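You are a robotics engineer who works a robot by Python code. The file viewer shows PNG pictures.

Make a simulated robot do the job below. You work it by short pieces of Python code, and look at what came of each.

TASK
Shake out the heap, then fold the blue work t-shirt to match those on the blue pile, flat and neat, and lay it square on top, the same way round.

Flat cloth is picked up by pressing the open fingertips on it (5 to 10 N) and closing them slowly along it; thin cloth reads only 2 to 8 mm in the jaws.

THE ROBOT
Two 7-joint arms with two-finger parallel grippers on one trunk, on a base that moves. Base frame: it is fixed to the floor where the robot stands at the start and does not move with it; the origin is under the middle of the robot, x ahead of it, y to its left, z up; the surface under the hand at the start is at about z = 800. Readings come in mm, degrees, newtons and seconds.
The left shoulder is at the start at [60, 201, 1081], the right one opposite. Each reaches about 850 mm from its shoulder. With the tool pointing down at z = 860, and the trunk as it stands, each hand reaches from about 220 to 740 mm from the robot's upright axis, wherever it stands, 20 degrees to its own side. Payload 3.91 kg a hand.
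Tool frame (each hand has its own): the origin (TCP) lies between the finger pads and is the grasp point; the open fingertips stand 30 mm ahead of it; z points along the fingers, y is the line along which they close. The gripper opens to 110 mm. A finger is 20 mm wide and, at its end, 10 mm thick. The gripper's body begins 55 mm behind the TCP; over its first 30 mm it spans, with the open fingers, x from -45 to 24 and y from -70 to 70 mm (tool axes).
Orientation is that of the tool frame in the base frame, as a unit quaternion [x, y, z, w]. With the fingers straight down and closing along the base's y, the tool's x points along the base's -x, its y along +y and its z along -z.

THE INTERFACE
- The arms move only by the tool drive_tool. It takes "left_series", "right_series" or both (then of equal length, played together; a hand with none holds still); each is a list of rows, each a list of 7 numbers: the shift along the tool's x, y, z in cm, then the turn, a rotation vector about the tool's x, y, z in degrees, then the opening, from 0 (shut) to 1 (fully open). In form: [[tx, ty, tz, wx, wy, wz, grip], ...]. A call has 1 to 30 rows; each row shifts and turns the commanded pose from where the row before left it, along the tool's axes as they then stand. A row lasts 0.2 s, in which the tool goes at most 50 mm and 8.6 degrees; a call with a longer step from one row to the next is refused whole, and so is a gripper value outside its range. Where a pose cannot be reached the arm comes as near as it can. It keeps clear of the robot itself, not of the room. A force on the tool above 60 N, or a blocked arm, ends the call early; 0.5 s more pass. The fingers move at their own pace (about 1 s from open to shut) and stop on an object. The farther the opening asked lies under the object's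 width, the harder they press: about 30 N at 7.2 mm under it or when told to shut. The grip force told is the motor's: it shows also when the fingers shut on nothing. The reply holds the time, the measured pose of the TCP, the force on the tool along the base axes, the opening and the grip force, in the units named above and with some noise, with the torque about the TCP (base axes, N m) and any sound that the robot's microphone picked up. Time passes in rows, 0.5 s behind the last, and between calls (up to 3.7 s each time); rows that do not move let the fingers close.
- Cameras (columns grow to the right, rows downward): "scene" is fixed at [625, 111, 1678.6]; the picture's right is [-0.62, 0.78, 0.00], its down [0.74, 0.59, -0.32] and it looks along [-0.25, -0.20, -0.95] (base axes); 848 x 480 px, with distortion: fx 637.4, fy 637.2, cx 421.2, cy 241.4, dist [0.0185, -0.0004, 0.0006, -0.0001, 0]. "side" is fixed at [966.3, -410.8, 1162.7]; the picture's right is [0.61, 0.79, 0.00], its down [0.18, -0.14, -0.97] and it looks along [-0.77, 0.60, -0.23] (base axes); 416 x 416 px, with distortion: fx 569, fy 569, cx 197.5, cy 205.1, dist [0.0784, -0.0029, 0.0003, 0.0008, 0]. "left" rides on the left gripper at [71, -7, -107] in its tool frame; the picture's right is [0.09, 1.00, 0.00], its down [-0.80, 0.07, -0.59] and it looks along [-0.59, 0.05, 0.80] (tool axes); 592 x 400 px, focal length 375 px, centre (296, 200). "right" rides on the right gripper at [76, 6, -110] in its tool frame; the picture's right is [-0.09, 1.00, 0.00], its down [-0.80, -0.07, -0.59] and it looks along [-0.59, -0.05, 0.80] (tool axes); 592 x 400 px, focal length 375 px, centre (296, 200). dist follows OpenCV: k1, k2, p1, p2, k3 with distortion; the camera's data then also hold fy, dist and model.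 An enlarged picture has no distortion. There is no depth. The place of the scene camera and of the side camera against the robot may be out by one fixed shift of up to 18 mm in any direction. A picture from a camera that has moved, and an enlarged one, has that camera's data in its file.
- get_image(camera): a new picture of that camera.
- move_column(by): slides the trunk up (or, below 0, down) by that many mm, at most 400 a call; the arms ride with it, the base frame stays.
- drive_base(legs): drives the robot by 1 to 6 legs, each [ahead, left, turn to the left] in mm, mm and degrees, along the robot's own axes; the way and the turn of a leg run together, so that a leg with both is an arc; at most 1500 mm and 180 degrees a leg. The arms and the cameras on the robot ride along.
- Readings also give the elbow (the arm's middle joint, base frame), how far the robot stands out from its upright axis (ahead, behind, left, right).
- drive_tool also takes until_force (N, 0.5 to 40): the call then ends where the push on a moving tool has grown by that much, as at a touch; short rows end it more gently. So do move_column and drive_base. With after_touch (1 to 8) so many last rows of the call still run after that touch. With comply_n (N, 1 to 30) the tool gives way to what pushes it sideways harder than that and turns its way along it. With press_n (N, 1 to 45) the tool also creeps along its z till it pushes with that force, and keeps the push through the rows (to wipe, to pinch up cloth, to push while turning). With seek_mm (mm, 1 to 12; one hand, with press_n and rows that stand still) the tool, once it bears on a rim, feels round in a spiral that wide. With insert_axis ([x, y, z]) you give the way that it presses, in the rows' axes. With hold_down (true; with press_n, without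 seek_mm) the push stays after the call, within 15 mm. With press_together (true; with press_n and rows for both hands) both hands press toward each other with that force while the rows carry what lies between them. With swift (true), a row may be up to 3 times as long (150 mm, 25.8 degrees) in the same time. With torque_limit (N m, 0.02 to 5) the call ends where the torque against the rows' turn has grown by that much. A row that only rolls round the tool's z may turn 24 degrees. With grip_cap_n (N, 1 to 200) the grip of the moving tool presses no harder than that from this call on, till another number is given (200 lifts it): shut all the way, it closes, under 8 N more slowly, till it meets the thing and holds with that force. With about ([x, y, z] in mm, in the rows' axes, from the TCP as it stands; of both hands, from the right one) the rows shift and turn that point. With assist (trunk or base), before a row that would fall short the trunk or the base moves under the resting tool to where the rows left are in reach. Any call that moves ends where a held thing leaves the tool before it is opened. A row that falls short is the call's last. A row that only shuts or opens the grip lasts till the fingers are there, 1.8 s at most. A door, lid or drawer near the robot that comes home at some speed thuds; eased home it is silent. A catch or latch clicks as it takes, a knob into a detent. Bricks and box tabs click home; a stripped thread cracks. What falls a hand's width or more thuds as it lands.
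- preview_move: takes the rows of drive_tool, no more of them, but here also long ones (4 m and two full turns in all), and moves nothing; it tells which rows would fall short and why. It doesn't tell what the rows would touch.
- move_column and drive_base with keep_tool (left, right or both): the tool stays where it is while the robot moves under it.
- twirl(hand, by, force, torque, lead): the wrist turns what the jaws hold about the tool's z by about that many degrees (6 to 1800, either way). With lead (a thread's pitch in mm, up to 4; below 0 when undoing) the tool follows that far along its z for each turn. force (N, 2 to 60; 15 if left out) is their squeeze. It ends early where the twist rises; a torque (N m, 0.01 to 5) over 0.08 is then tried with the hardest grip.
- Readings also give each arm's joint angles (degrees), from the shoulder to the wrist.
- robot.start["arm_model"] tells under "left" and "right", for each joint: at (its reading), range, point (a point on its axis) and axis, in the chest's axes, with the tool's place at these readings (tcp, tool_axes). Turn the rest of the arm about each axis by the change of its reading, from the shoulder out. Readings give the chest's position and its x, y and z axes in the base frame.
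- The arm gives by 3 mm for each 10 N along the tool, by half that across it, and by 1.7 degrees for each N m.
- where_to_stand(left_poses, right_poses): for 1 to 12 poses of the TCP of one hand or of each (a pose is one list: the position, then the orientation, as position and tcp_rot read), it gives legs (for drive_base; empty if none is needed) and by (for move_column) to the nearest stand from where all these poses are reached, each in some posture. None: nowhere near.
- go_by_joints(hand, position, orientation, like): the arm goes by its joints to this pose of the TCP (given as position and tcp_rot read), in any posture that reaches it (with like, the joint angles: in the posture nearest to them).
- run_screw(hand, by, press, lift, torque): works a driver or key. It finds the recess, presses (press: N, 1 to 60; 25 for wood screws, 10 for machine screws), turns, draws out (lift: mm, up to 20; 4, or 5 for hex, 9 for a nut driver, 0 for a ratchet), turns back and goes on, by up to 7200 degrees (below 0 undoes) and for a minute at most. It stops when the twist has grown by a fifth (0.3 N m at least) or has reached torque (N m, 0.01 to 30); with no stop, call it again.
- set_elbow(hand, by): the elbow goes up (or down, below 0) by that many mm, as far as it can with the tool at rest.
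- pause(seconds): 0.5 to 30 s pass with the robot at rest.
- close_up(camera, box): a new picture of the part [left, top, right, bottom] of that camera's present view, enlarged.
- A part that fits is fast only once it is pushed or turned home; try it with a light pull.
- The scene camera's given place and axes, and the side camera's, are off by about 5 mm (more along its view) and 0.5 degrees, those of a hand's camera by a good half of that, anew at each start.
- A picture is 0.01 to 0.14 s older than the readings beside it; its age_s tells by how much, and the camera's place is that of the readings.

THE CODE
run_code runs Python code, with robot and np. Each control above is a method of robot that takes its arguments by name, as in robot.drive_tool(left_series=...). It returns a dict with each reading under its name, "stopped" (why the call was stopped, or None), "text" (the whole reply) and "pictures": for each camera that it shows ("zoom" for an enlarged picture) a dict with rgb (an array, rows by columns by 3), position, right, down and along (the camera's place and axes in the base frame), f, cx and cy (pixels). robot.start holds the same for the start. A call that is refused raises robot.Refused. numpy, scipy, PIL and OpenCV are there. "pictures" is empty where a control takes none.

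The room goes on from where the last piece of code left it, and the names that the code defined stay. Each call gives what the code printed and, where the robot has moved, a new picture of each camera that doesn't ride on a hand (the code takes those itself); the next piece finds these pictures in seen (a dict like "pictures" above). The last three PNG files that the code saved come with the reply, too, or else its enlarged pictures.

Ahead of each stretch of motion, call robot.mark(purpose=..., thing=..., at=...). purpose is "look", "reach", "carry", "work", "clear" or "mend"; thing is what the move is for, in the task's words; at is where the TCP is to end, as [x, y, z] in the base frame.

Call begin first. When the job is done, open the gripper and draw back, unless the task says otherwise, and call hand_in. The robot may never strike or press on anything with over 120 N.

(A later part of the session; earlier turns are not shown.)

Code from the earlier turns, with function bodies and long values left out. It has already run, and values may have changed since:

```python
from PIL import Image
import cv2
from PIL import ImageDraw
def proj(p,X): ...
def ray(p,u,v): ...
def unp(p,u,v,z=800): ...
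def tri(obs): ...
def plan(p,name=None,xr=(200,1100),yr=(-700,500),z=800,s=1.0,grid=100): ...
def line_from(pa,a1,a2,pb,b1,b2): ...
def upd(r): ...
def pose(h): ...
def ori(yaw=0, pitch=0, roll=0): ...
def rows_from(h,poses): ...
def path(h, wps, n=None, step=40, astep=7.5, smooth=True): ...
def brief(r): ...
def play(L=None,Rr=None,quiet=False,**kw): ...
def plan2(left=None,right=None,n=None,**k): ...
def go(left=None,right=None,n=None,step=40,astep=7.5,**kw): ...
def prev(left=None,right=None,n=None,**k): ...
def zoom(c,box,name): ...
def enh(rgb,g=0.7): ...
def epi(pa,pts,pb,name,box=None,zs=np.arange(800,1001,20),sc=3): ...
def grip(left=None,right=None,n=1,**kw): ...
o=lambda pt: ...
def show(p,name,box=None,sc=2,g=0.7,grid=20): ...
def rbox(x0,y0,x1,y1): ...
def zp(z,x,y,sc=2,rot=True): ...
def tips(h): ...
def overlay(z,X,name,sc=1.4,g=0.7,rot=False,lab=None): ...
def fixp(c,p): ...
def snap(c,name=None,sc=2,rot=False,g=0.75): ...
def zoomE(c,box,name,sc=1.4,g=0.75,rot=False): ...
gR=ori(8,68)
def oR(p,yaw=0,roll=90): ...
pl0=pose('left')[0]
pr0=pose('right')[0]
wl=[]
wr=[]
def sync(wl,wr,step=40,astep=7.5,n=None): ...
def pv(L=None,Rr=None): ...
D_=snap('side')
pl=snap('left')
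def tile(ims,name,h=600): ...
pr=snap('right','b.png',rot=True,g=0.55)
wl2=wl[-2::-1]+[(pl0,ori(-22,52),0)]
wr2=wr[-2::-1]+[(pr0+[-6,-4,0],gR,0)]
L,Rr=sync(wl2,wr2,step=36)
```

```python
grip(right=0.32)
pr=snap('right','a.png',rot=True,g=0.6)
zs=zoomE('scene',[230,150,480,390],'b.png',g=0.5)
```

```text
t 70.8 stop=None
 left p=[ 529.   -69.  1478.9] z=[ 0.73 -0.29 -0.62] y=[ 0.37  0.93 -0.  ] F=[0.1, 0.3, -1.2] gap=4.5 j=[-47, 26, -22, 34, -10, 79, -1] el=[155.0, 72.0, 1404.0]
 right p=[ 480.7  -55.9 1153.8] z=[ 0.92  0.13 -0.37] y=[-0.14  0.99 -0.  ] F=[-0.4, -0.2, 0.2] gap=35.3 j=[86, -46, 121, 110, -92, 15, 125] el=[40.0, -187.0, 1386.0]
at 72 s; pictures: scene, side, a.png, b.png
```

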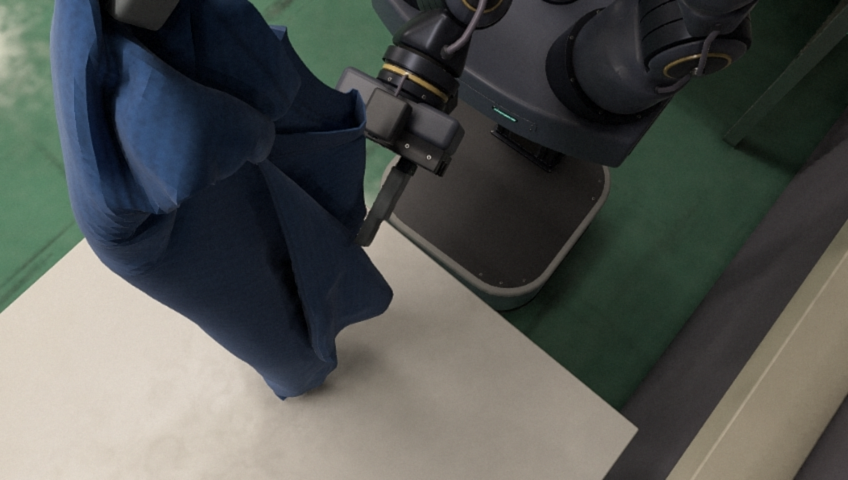

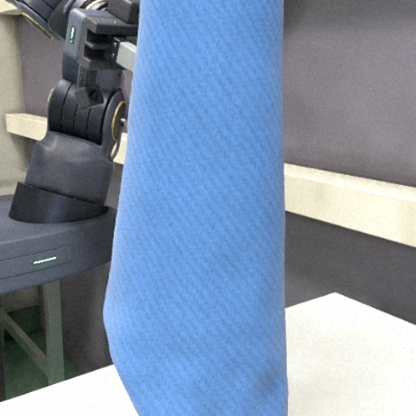

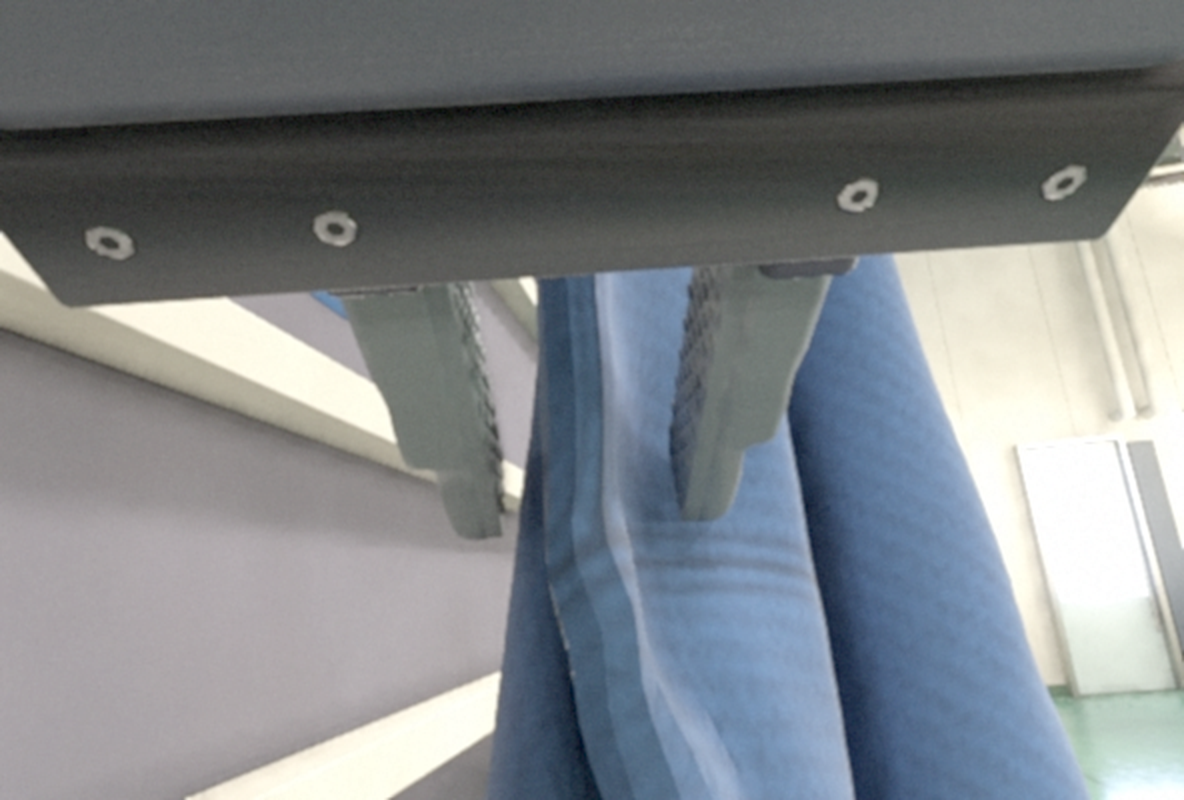

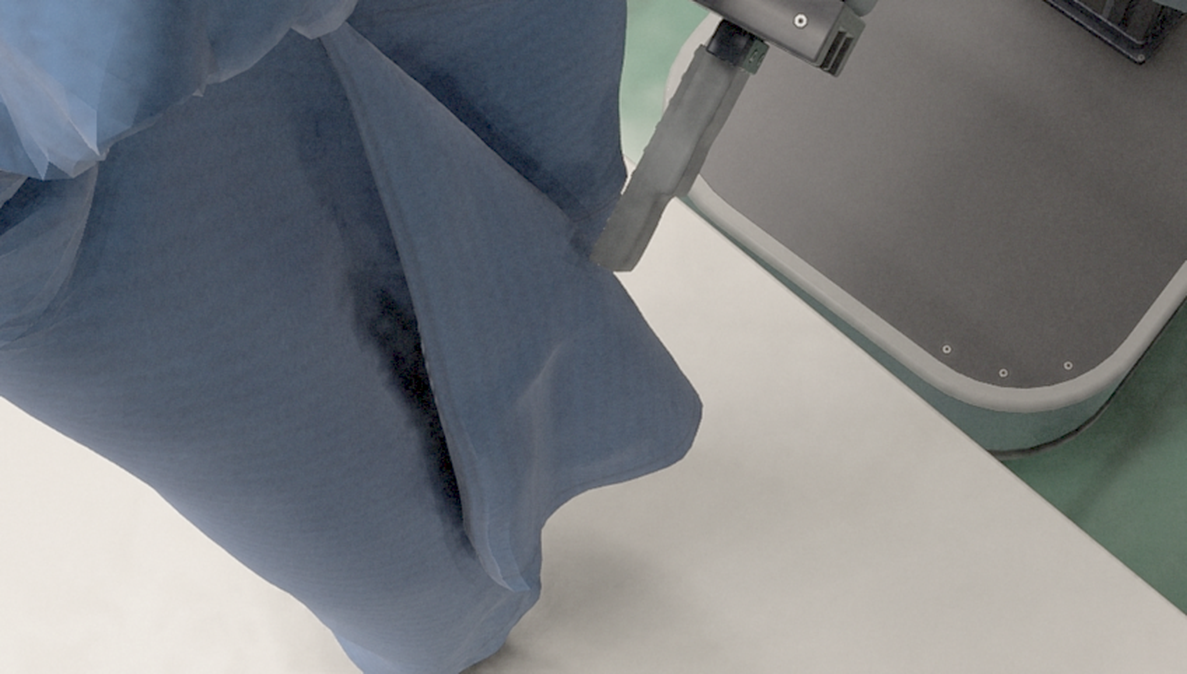

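```python
pr=snap('right'); zs=zoomE('scene',[300,170,430,270],'b.png',g=0.45)
I=Image.open('b.png'); D=ImageDraw.Draw(I); p_,r_=pose('right')
for q,c in zip([(545,400),(547,480),(556,570),(590,555),(520,520)],['red','yellow','lime','magenta','cyan']):
    _,u,v=zp(pr,*q); d=ray(pr,u,v); ts=np.arange(100,181,10); X=[pr['position']+d*t for t in ts]
    qq=np.array([proj(zs,x) for x in X])*1.4; D.line([tuple(a) for a in qq],fill=c)
    for a,x in zip(qq,X): D.ellipse([a[0]-2,a[1]-2,a[0]+2,a[1]+2],fill=c); D.text((a[0]+3,a[1]+3),'%d'%r_.inv().apply(x-p_)[2],fill=c)
    print(c,[np.round(r_.inv().apply(x-p_)).tolist() for x in X[2:7:2]])
for x in tips('right'):
    a=proj(zs,x)*1.4; D.ellipse([a[0]-3,a[1]-3,a[0]+3,a[1]+3],fill='white')
I.save('b.png')
overlay(pr,tips('right'),'a.png',sc=2,g=0.6,rot=True)
```

```text
red [[9.0, 7.0, -17.0], [-3.0, 7.0, -1.0], [-14.0, 7.0, 15.0]]
yellow [[20.0, 8.0, -10.0], [10.0, 8.0, 8.0], [-0.0, 8.0, 25.0]]
lime [[32.0, 7.0, -3.0], [24.0, 7.0, 15.0], [16.0, 8.0, 33.0]]
magenta [[31.0, 2.0, -4.0], [22.0, 1.0, 14.0], [14.0, 0.0, 32.0]]
cyan [[25.0, 12.0, -7.0], [16.0, 13.0, 11.0], [7.0, 14.0, 28.0]]
at 73 s; pictures: b.png, a.png
```

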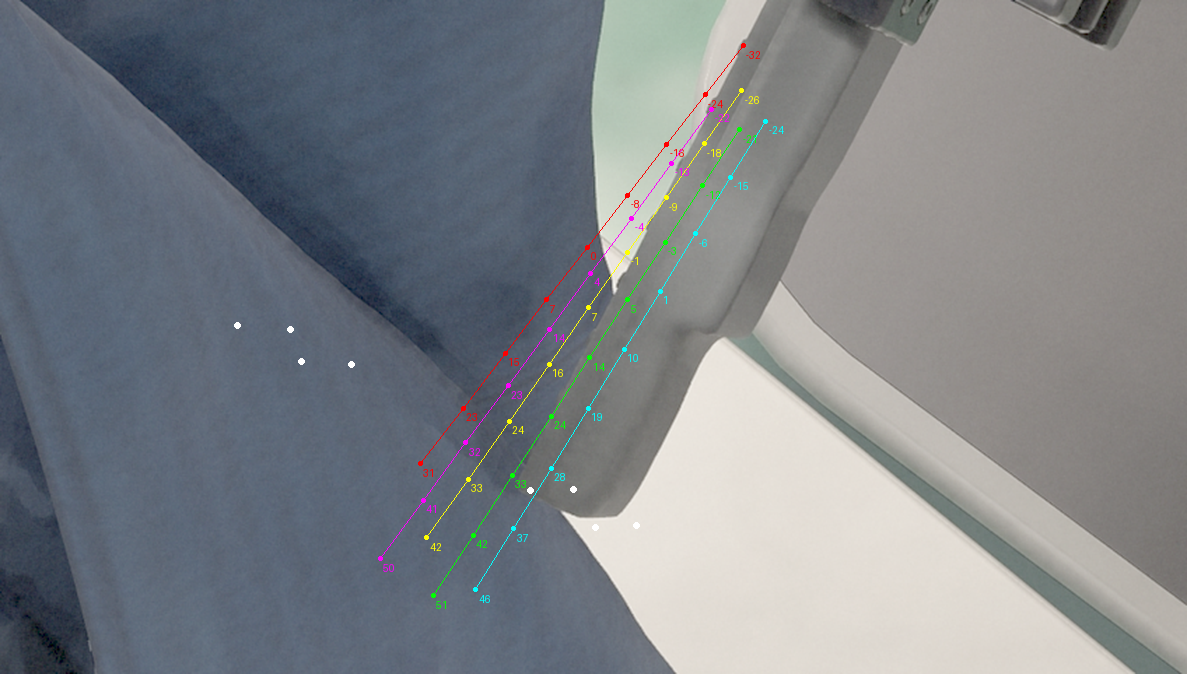

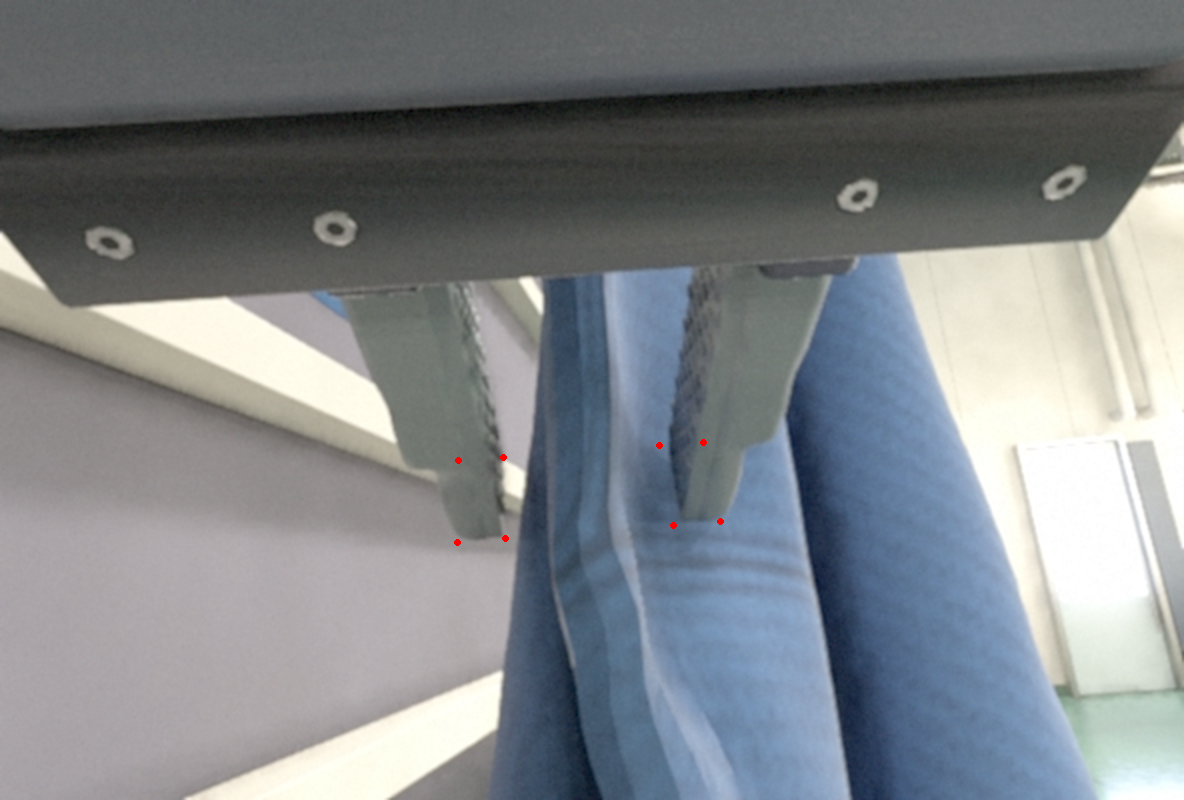

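```python
p_,r_=pose('right'); tgt=p_+r_.apply([0,3,-12])
robot.mark(purpose='mend',thing='blue work t-shirt (left shoulder alone)',at=tgt.tolist())
go(right=[(tgt,r_,0.3)],quiet=True); grip(right=0)
pl0=pose('left')[0]; pr0=pose('right')[0]
wl=[];wr=[]
for k in range(1,7):
    s=k/6; a=np.radians(90*s)
    L=pl0+(np.array([515,35,1490])-pl0)*s
    Rr=L+np.array([(pr0-pl0)[0]*(1-s)-40*np.sin(2*a),-320*np.sin(a)+15*(1-s),-320*np.cos(a)])
    wl.append((L,ori(-22*(1-s),52-4*s),0)); wr.append((Rr,oR(68-15*s,8*(1-s),90*s),0))
robot.mark(purpose='work',thing='blue work t-shirt (spread by the shoulders)',at=[515,-285,1490])
L,Rr=sync(wl[:1],wr[:1],step=32); play(L,Rr)
pr=snap('right','a.png',rot=True,g=0.6)
```

```text
t 75.8 stop=None
 left p=[ 529.   -69.  1478.8] z=[ 0.73 -0.29 -0.62] y=[ 0.37  0.93 -0.  ] F=[-0.1, 0.2, -1.2] gap=4.5 j=[-47, 26, -22, 34, -10, 79, -1] el=[155.0, 72.0, 1404.0]
 right p=[ 469.   -54.1 1158.6] z=[ 0.92  0.13 -0.37] y=[-0.15  0.99  0.  ] F=[-0.4, 0.0, 0.1] gap=3.9 j=[84, -44, 120, 111, -88, 16, 121] el=[32.0, -195.0, 1389.0]
t 77.2 stop=None
 left p=[ 526.7  -51.  1481. ] z=[ 0.74 -0.25 -0.63] y=[ 0.31  0.95 -0.  ] F=[0.2, 0.1, -1.1] gap=4.5 j=[-48, 25, -23, 35, -12, 79, 1] el=[150.0, 77.0, 1406.0]
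 right p=[ 456.6 -122.8 1171.4] z=[ 0.9   0.1  -0.41] y=[-0.21  0.95 -0.23] F=[-0.3, 0.2, -0.3] gap=3.9 j=[81, -32, 116, 118, -88, 19, 96] el=[27.0, -266.0, 1412.0]
at 78 s; pictures: scene, side, a.png
```

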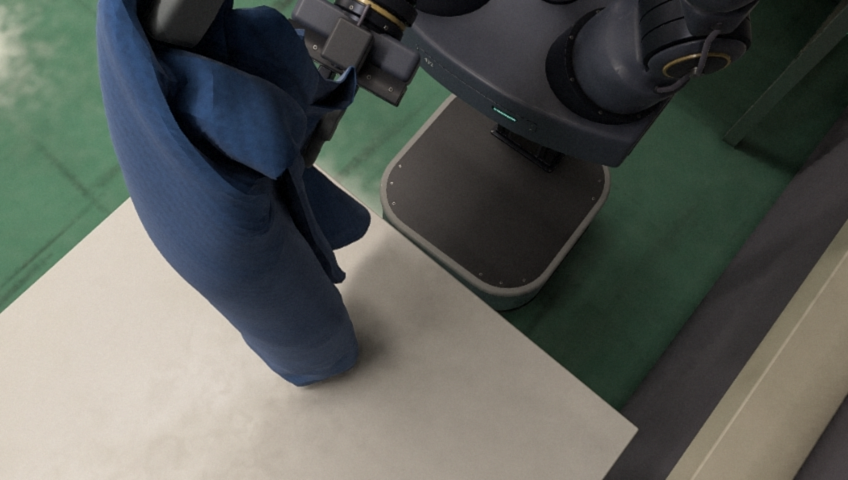

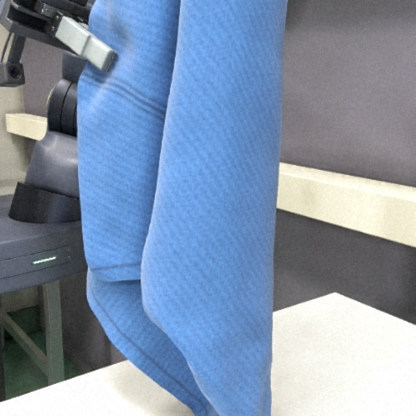

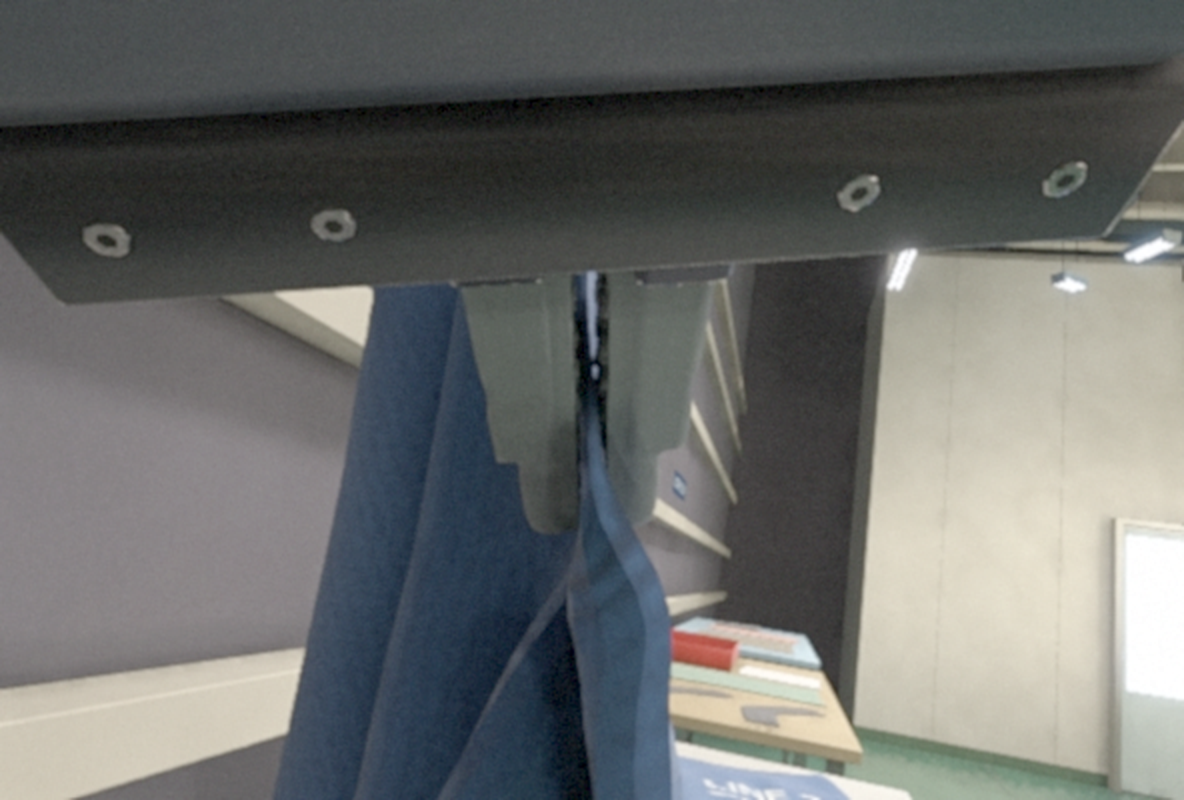

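```python
zr=zoomE('right',rbox(330,440,790,750),'a.png',sc=2,g=0.5,rot=True)
zs=zoomE('scene',[200,80,480,300],'b.png',g=0.45)
zd=zoomE('side',[30,0,330,300],'c.png',sc=2,g=1)
```

```text
at 81 s; pictures: a.png, b.png, c.png
```

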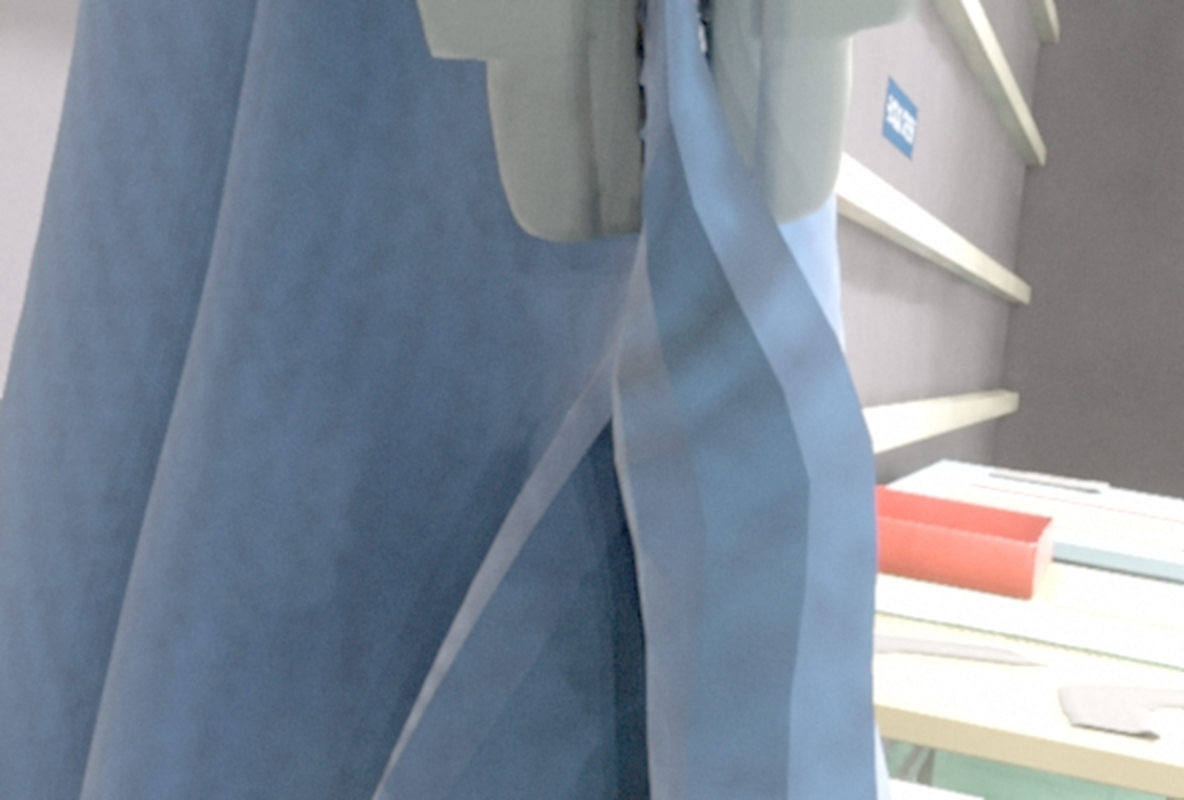

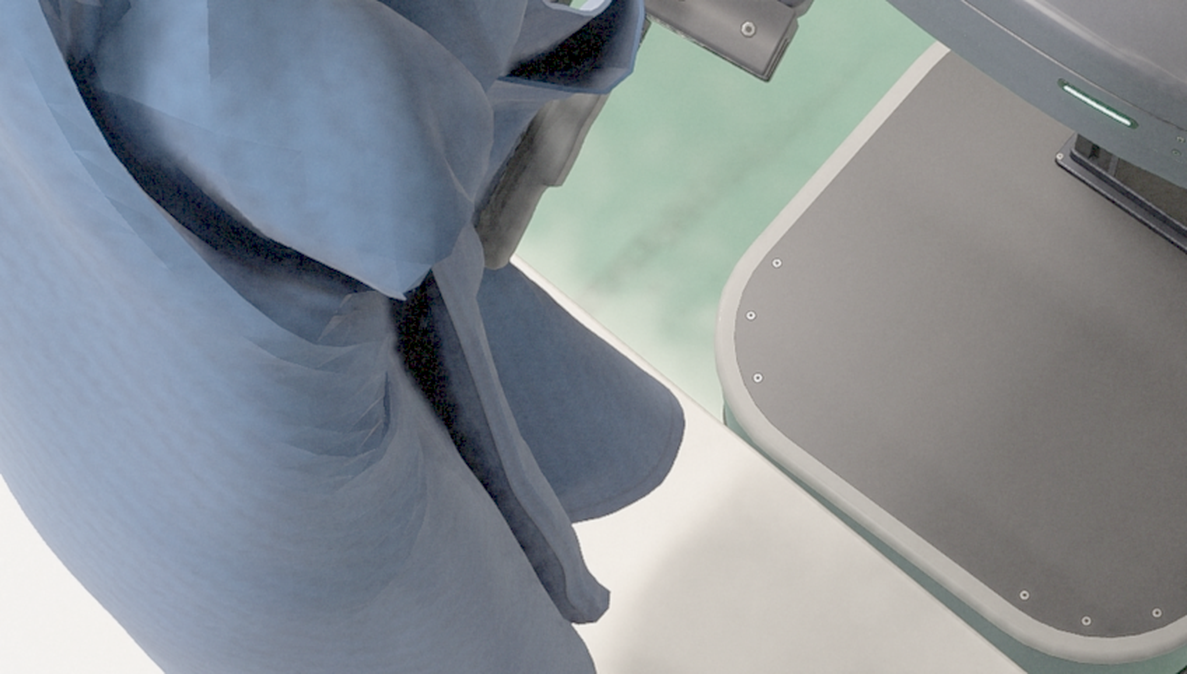

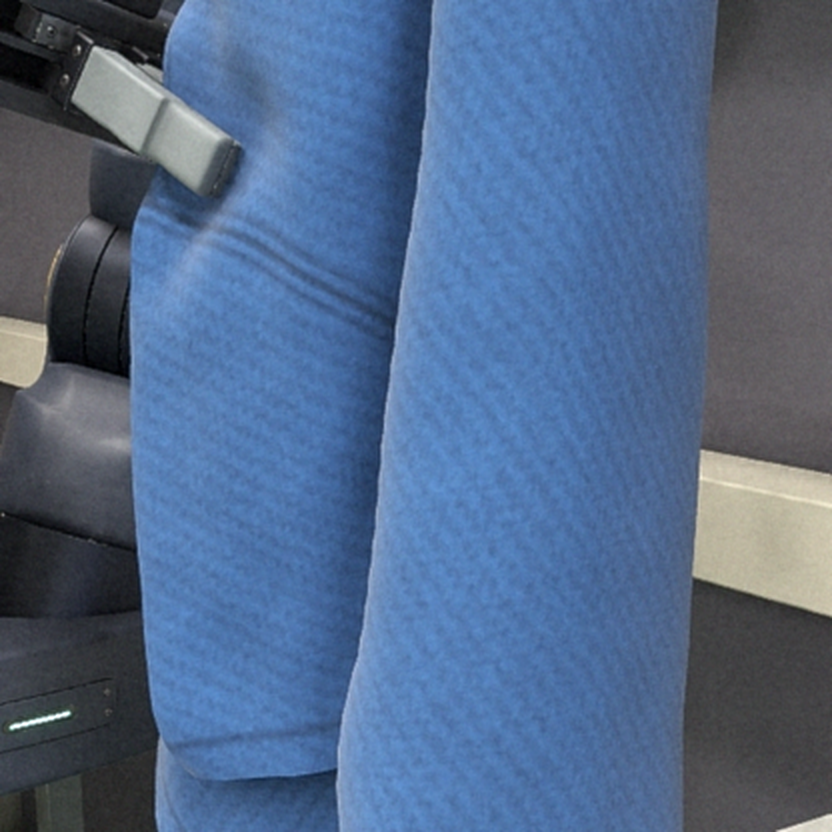

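```python
robot.mark(purpose='mend',thing='blue work t-shirt (free the caught fold)',at=pose('right')[0].tolist())
grip(right=0.2)
zr=snap('right','a.png',rot=True,g=0.6)
```

```text
t 81.3 stop=None
 left p=[ 526.7  -51.6 1480.8] z=[ 0.74 -0.25 -0.63] y=[ 0.31  0.95 -0.  ] F=[0.1, 0.2, -1.3] gap=4.5 j=[-48, 25, -23, 35, -12, 79, 1] el=[150.0, 76.0, 1406.0]
 right p=[ 456.5 -122.3 1171.8] z=[ 0.9   0.1  -0.42] y=[-0.21  0.95 -0.23] F=[-0.4, 0.0, -0.2] gap=21.8 j=[81, -32, 116, 118, -87, 19, 96] el=[27.0, -266.0, 1412.0]
at 82 s; pictures: scene, side, a.png
```

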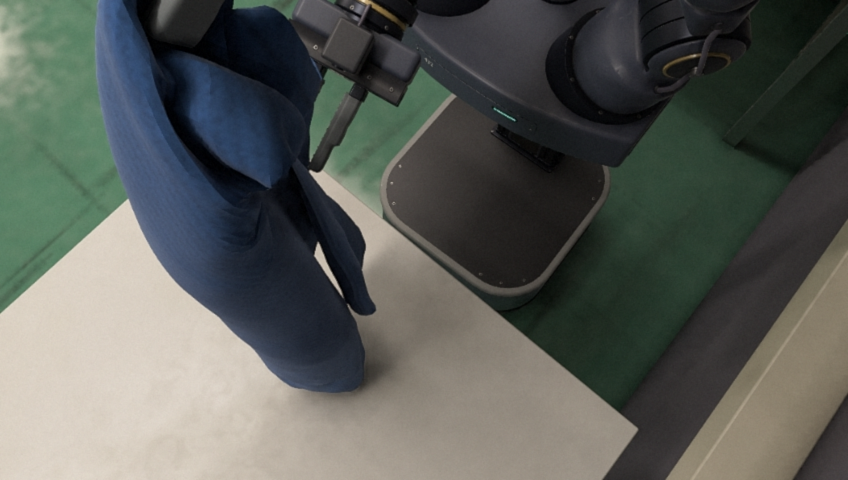

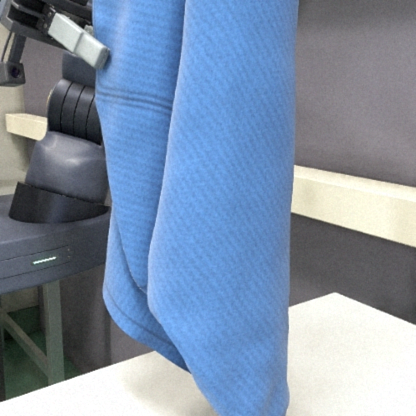

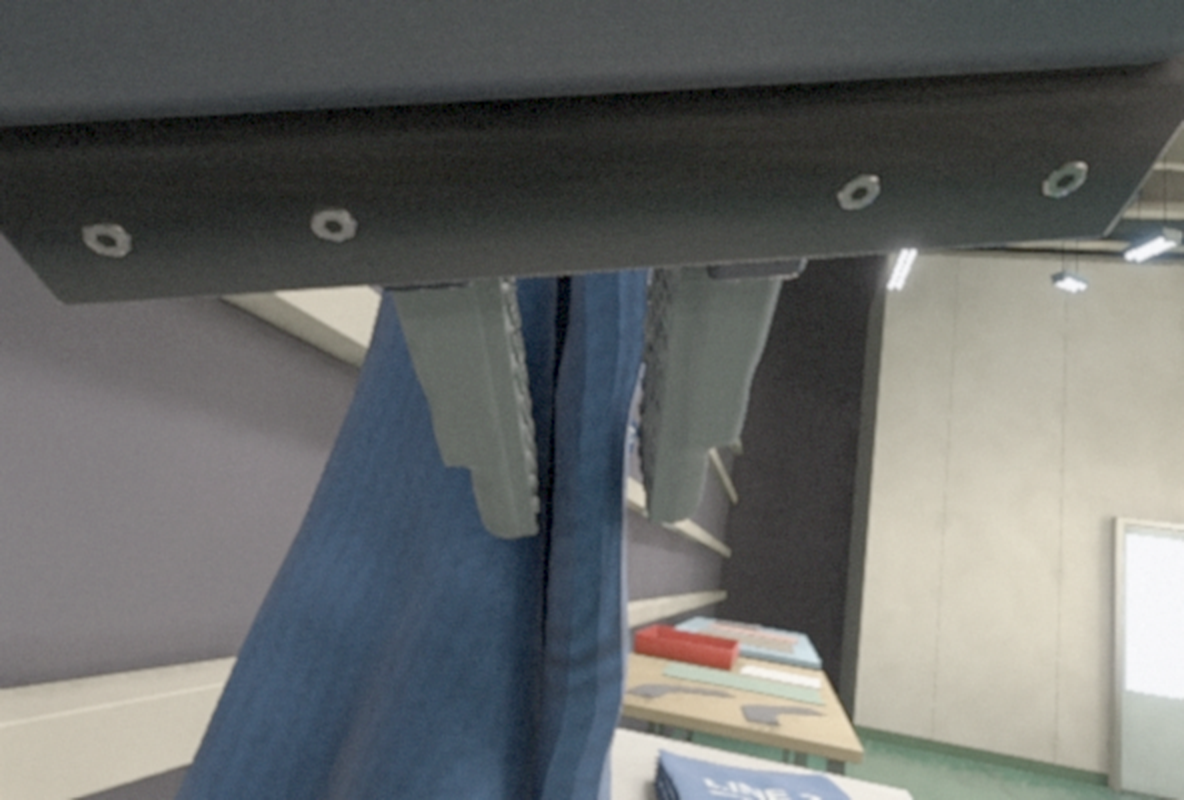

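```python
pr=snap('right','a.png',rot=True,g=0.55)
zs=zoomE('scene',[200,80,480,340],'b.png',g=0.45)
zd=zoomE('side',[30,0,330,300],'c.png',sc=2,g=1)
```

```text
at 85 s; pictures: a.png, b.png, c.png
```

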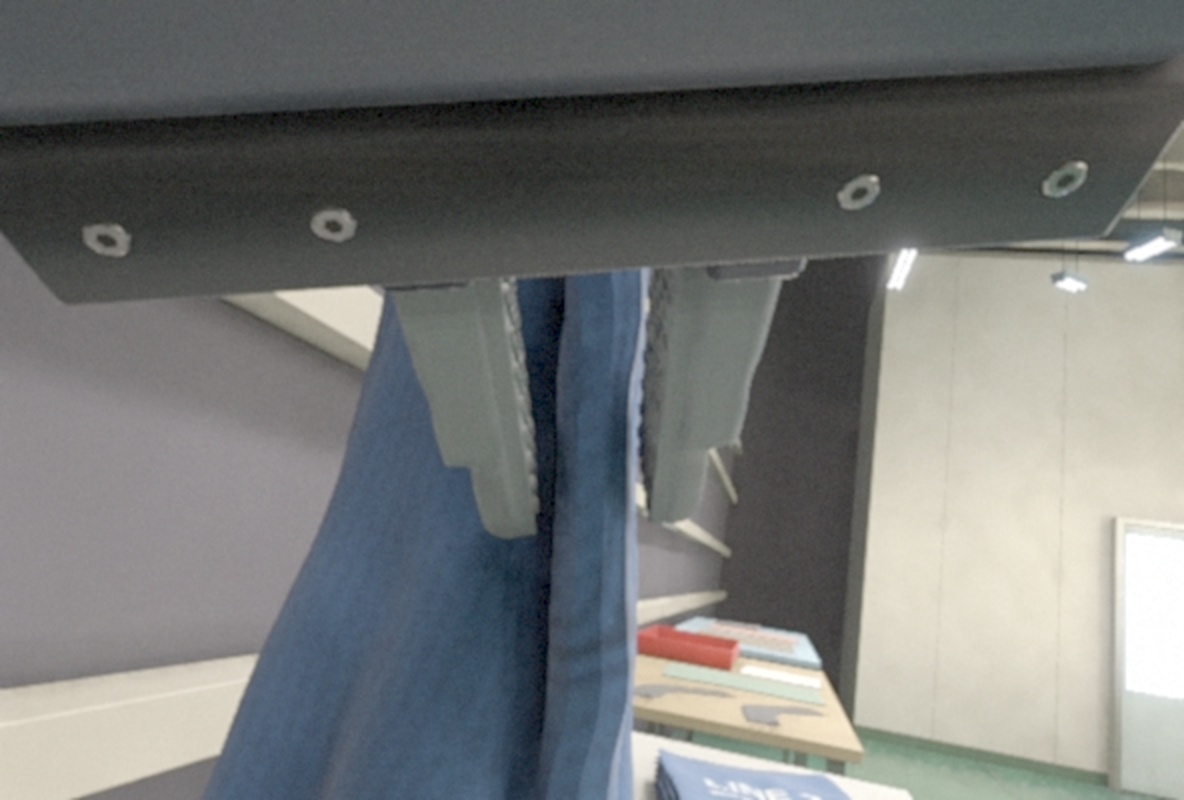

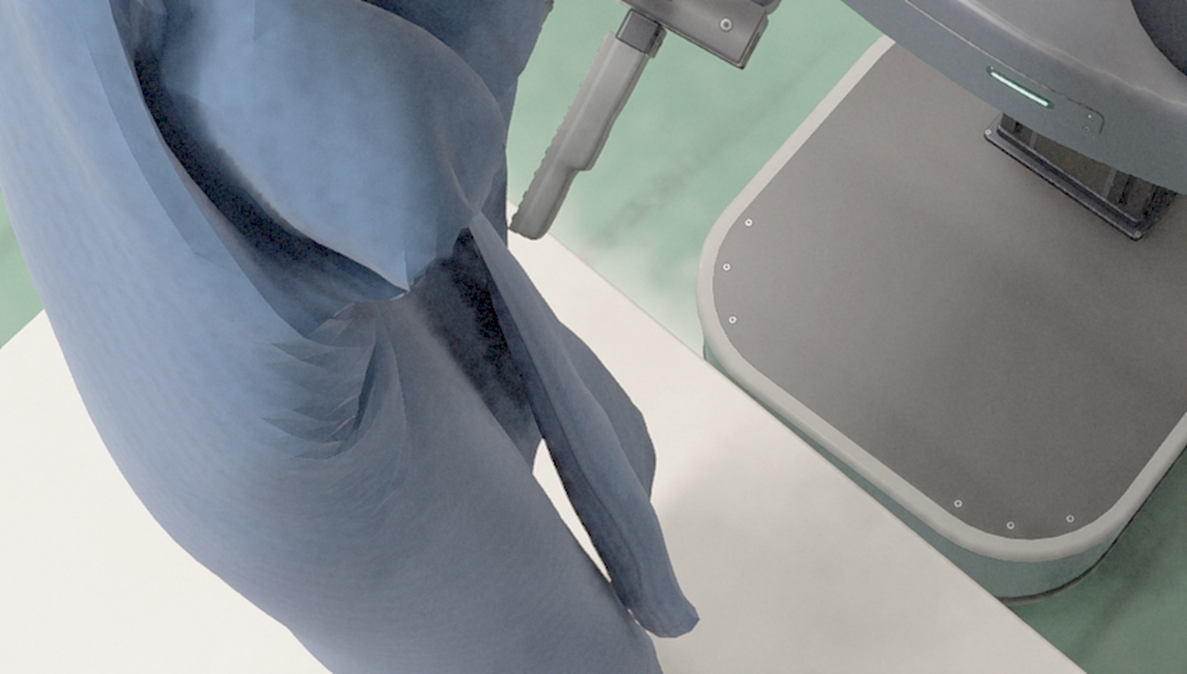

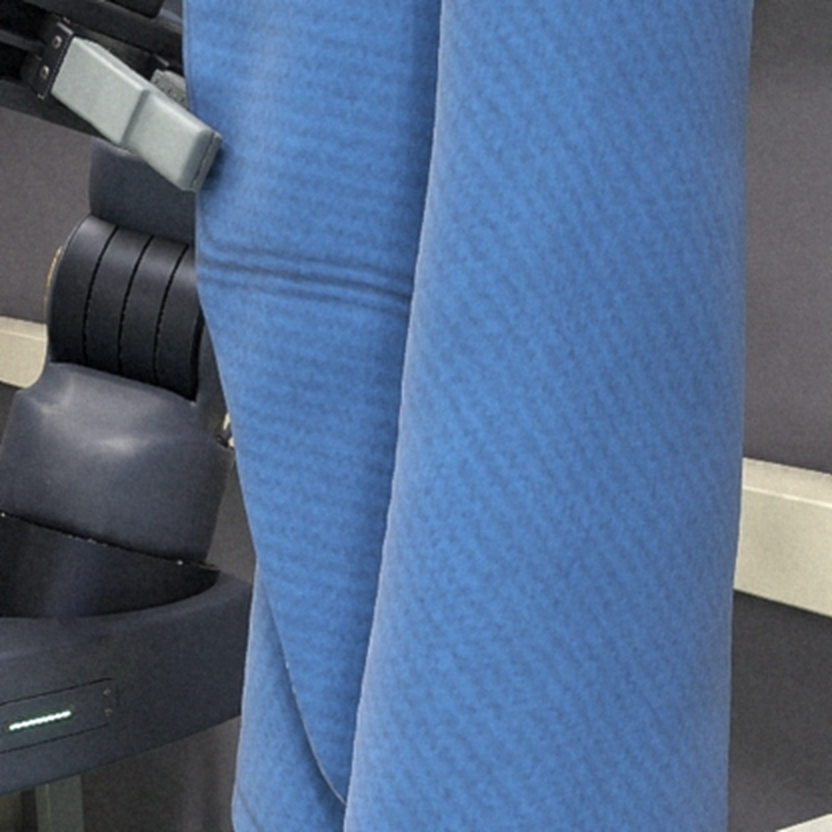

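```python
bx=rbox(330,330,830,700)
zA=zoomE('right',bx,'a.png',sc=2,g=0.5,rot=True)
p_,r_=pose('right'); tgt=p_+r_.apply([12,0,-2])
robot.mark(purpose='mend',thing='blue work t-shirt (left shoulder alone)',at=tgt.tolist())
go(right=[(tgt,r_,0.2)])
zB=zoomE('right',bx,'b.png',sc=2,g=0.5,rot=True)
def gray(p): 
    g=p['rgb'].astype(np.float32)@np.array([.3,.4,.3],np.float32); g=np.log(g+5); return cv2.GaussianBlur(g,(0,0),1.3)-cv2.GaussianBlur(g,(0,0),7)
def sweep(A,B,ds,win=31):
    H,W=A['rgb'].shape[:2]; u,v=np.meshgrid(np.arange(W),np.arange(H))
    d=A['along']+((u-A['cx'])/A['f'])[...,None]*A['right']+((v-A['cy'])/A['f'])[...,None]*A['down']
    a=gray(A); b=gray(B); bl=lambda x:cv2.blur(x,(win,win)); best=np.full((H,W),-1.); Z=np.zeros((H,W))
    for t in ds:
        uv=proj(B,A['position']+d*t).astype(np.float32)
        for du in(-2,0,2):
            w=cv2.remap(b,uv[...,0]+du,uv[...,1],cv2.INTER_LINEAR)
            c=(bl(a*w)-bl(a)*bl(w))/np.sqrt(np.maximum((bl(a*a)-bl(a)**2)*(bl(w*w)-bl(w)**2),1e-12))
            m=c>best; best[m]=c[m]; Z[m]=t
    return A['position']+d*Z[...,None],best
X,c=sweep(zB,zA,np.arange(110,260,1.5))
p_,r_=pose('right')
for y in(480,560,640,720):
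    row=[]
    for x in range(100,760,70):
        _,u,v=zp(zB,x,y); u=int(u);v=int(v); q=r_.inv().apply(X[v,u]-p_); row.append('%4d/%3d/%3d(%.1f)'%(*q,c[v,u]))
    print(y,' '.join(row))
```

```text
t 85.4 stop=None
 left p=[ 526.5  -51.5 1481. ] z=[ 0.74 -0.25 -0.63] y=[ 0.31  0.95 -0.  ] F=[0.3, 0.0, -1.1] gap=4.5 j=[-48, 25, -23, 35, -12, 80, 1] el=[150.0, 76.0, 1406.0]
 right p=[ 449.7 -126.4 1161.5] z=[ 0.9   0.11 -0.41] y=[-0.21  0.95 -0.23] F=[-0.3, 0.1, -0.1] gap=21.8 j=[80, -33, 114, 120, -93, 18, 103] el=[23.0, -262.0, 1410.0]
480   26/ 38/ -3(0.6)  -36/ 66/126(0.1)   27/ 28/ -2(0.5)   28/ 23/ -5(0.5)  -33/ 33/126(0.3)   29/ 13/ -4(0.3)   32/  8/-10(-0.1)   -5/  1/ 73(0.6)  -29/-11/126(-0.0)  -28/-22/126(0.6)
560  -26/ 78/134(0.3)  -26/ 67/134(0.3)   34/ 27/ -4(0.5)   35/ 22/ -7(0.6)   36/ 17/ -7(0.4)   36/ 13/ -7(0.4)   23/  9/ 25(-0.2)   14/  2/ 49(0.8)  -19/-10/134(-0.2)  -18/-21/134(0.3)
640    0/ 66/ 99(0.1)  -15/ 68/141(0.1)  -14/ 57/141(0.6)  -13/ 45/141(0.6)  -12/ 34/141(0.5)  -11/ 23/141(0.4)   41/  8/ -4(-0.1)   19/  2/ 58(0.5)   -9/ -9/141(-0.1)   17/-13/ 67(0.4)
720   43/ 37/ -1(0.0)   -5/ 69/149(0.3)   -4/ 57/149(0.1)   -3/ 46/149(0.4)   -2/ 35/149(0.4)   -1/ 24/149(0.1)    0/ 13/149(0.1)    3/  2/138(0.2)    1/ -8/149(0.4)   20/-13/ 86(0.5)
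at 86 s; pictures: scene, side, a.png, b.png
```

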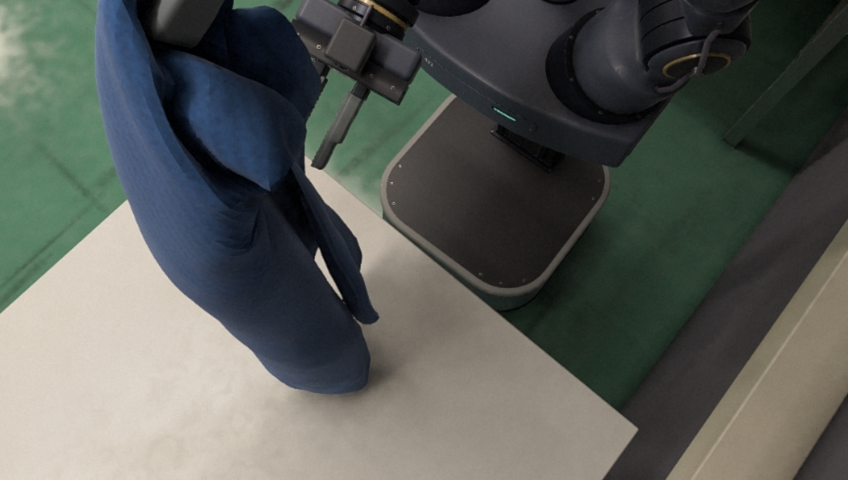

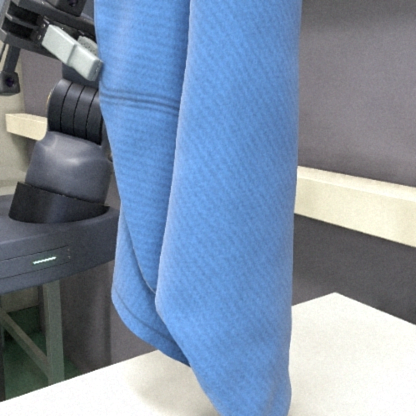

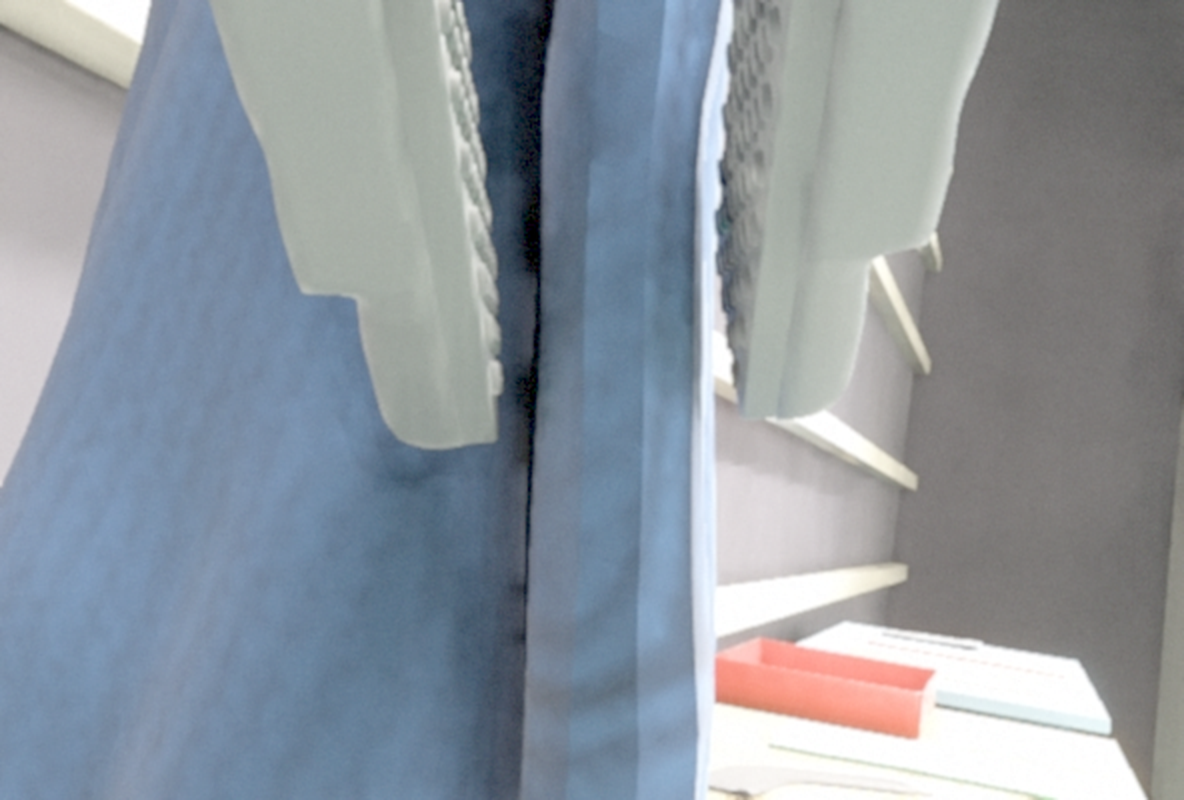

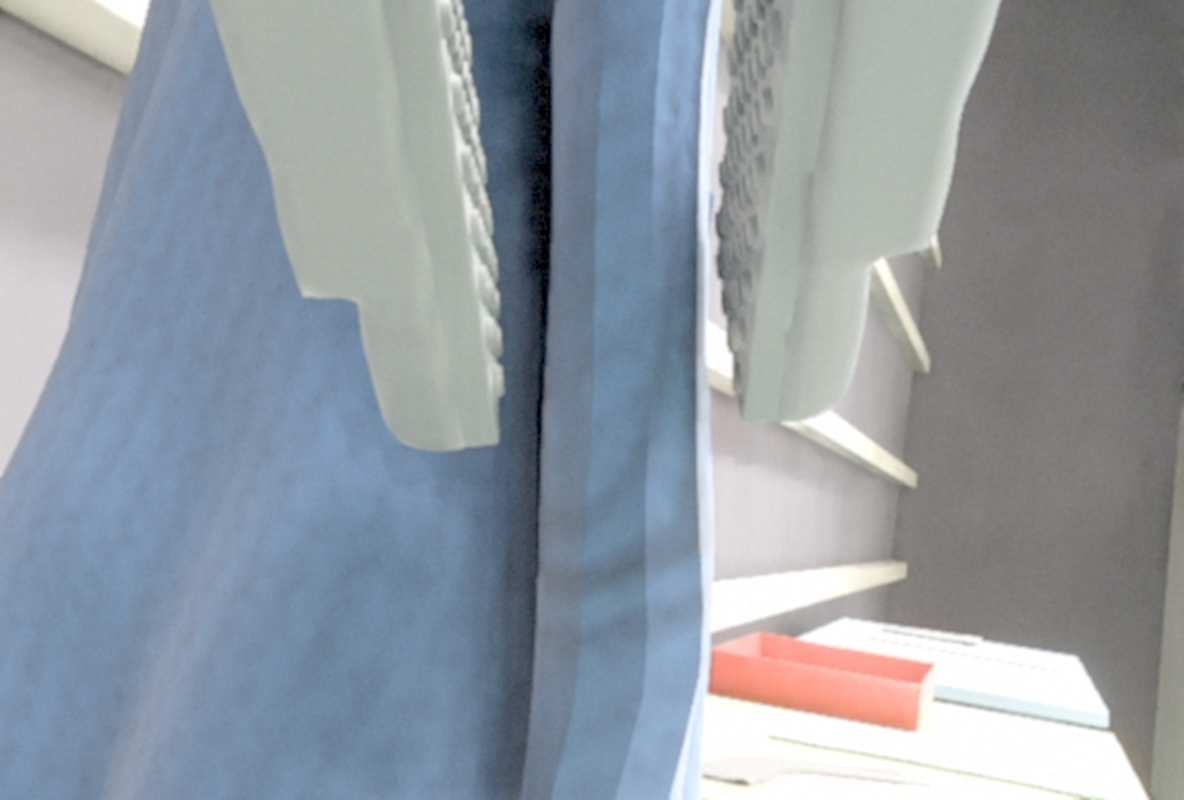

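```python
wl=[([548,40,1490],ori(-12,57),0),([560,150,1490],ori(-8,60),0),([568,175,1430],ori(-8,56),0),([572,150,1365],ori(-10,52),0),([575,40,1345],ori(-15,52),0),([575,-90,1335],ori(-22,52),0)]
wr=[([415,-140,1170],oR(64,8,10),0.3),([410,-165,1140],oR(62,8,0),0.4),([412,-172,1110],oR(61,8,0),0.4),([415,-175,1090],oR(60,8,0),0.4),([420,-175,1075],oR(60,8,0),0.4),([425,-175,1065],oR(60,8,0),0.4)]
L,Rr=sync(wl,wr,step=28); print(len(L)); pv(L,Rr)
robot.mark(purpose='mend',thing='blue work t-shirt (part the shoulder from the body)',at=[575,-90,1335])
play(L,Rr)
```

```text
21
every row is in reach
t 90.6 stop=None
 left p=[ 575.8  -89.4 1334.8] z=[ 0.73 -0.29 -0.62] y=[0.37 0.93 0.  ] F=[0.0, 0.4, -1.0] gap=4.5 j=[-45, 22, -21, 68, -13, 48, 2] el=[143.0, 95.0, 1407.1]
 right p=[ 425.4 -175.8 1065.6] z=[ 0.86  0.12 -0.5 ] y=[-0.14  0.99 -0.01] F=[-0.4, 0.0, 0.0] gap=43.7 j=[98, -28, 130, 135, -132, 26, 152] el=[78.0, -287.0, 1416.0]
at 91 s; pictures: scene, side
```

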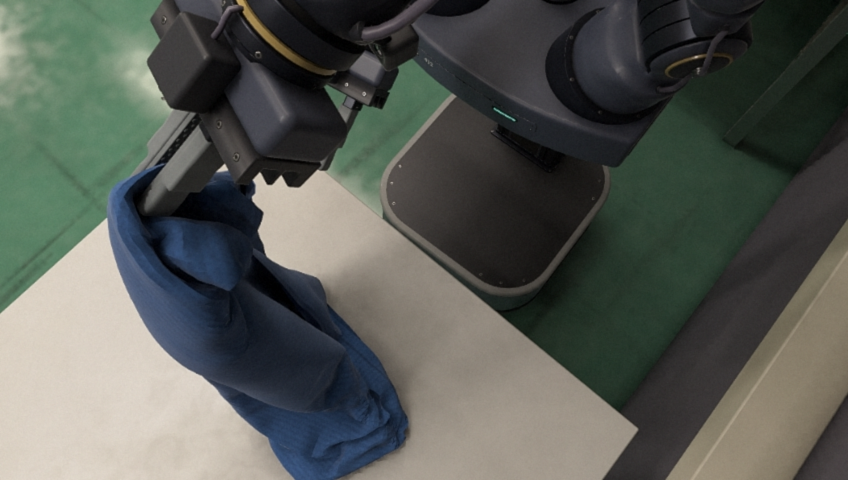

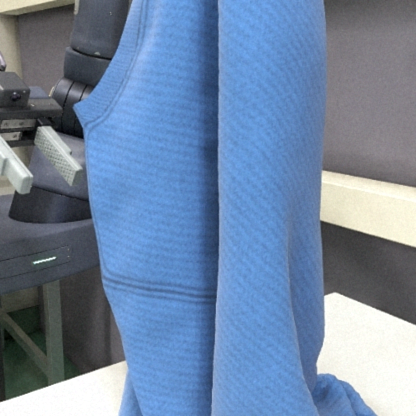

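```python
pr=snap('right','a.png',rot=True,g=0.55); S=snap('scene','b.png',sc=1.4,g=0.5); D_=snap('side','c.png',g=1)
```

```text
at 93 s; pictures: a.png, b.png, c.png
```

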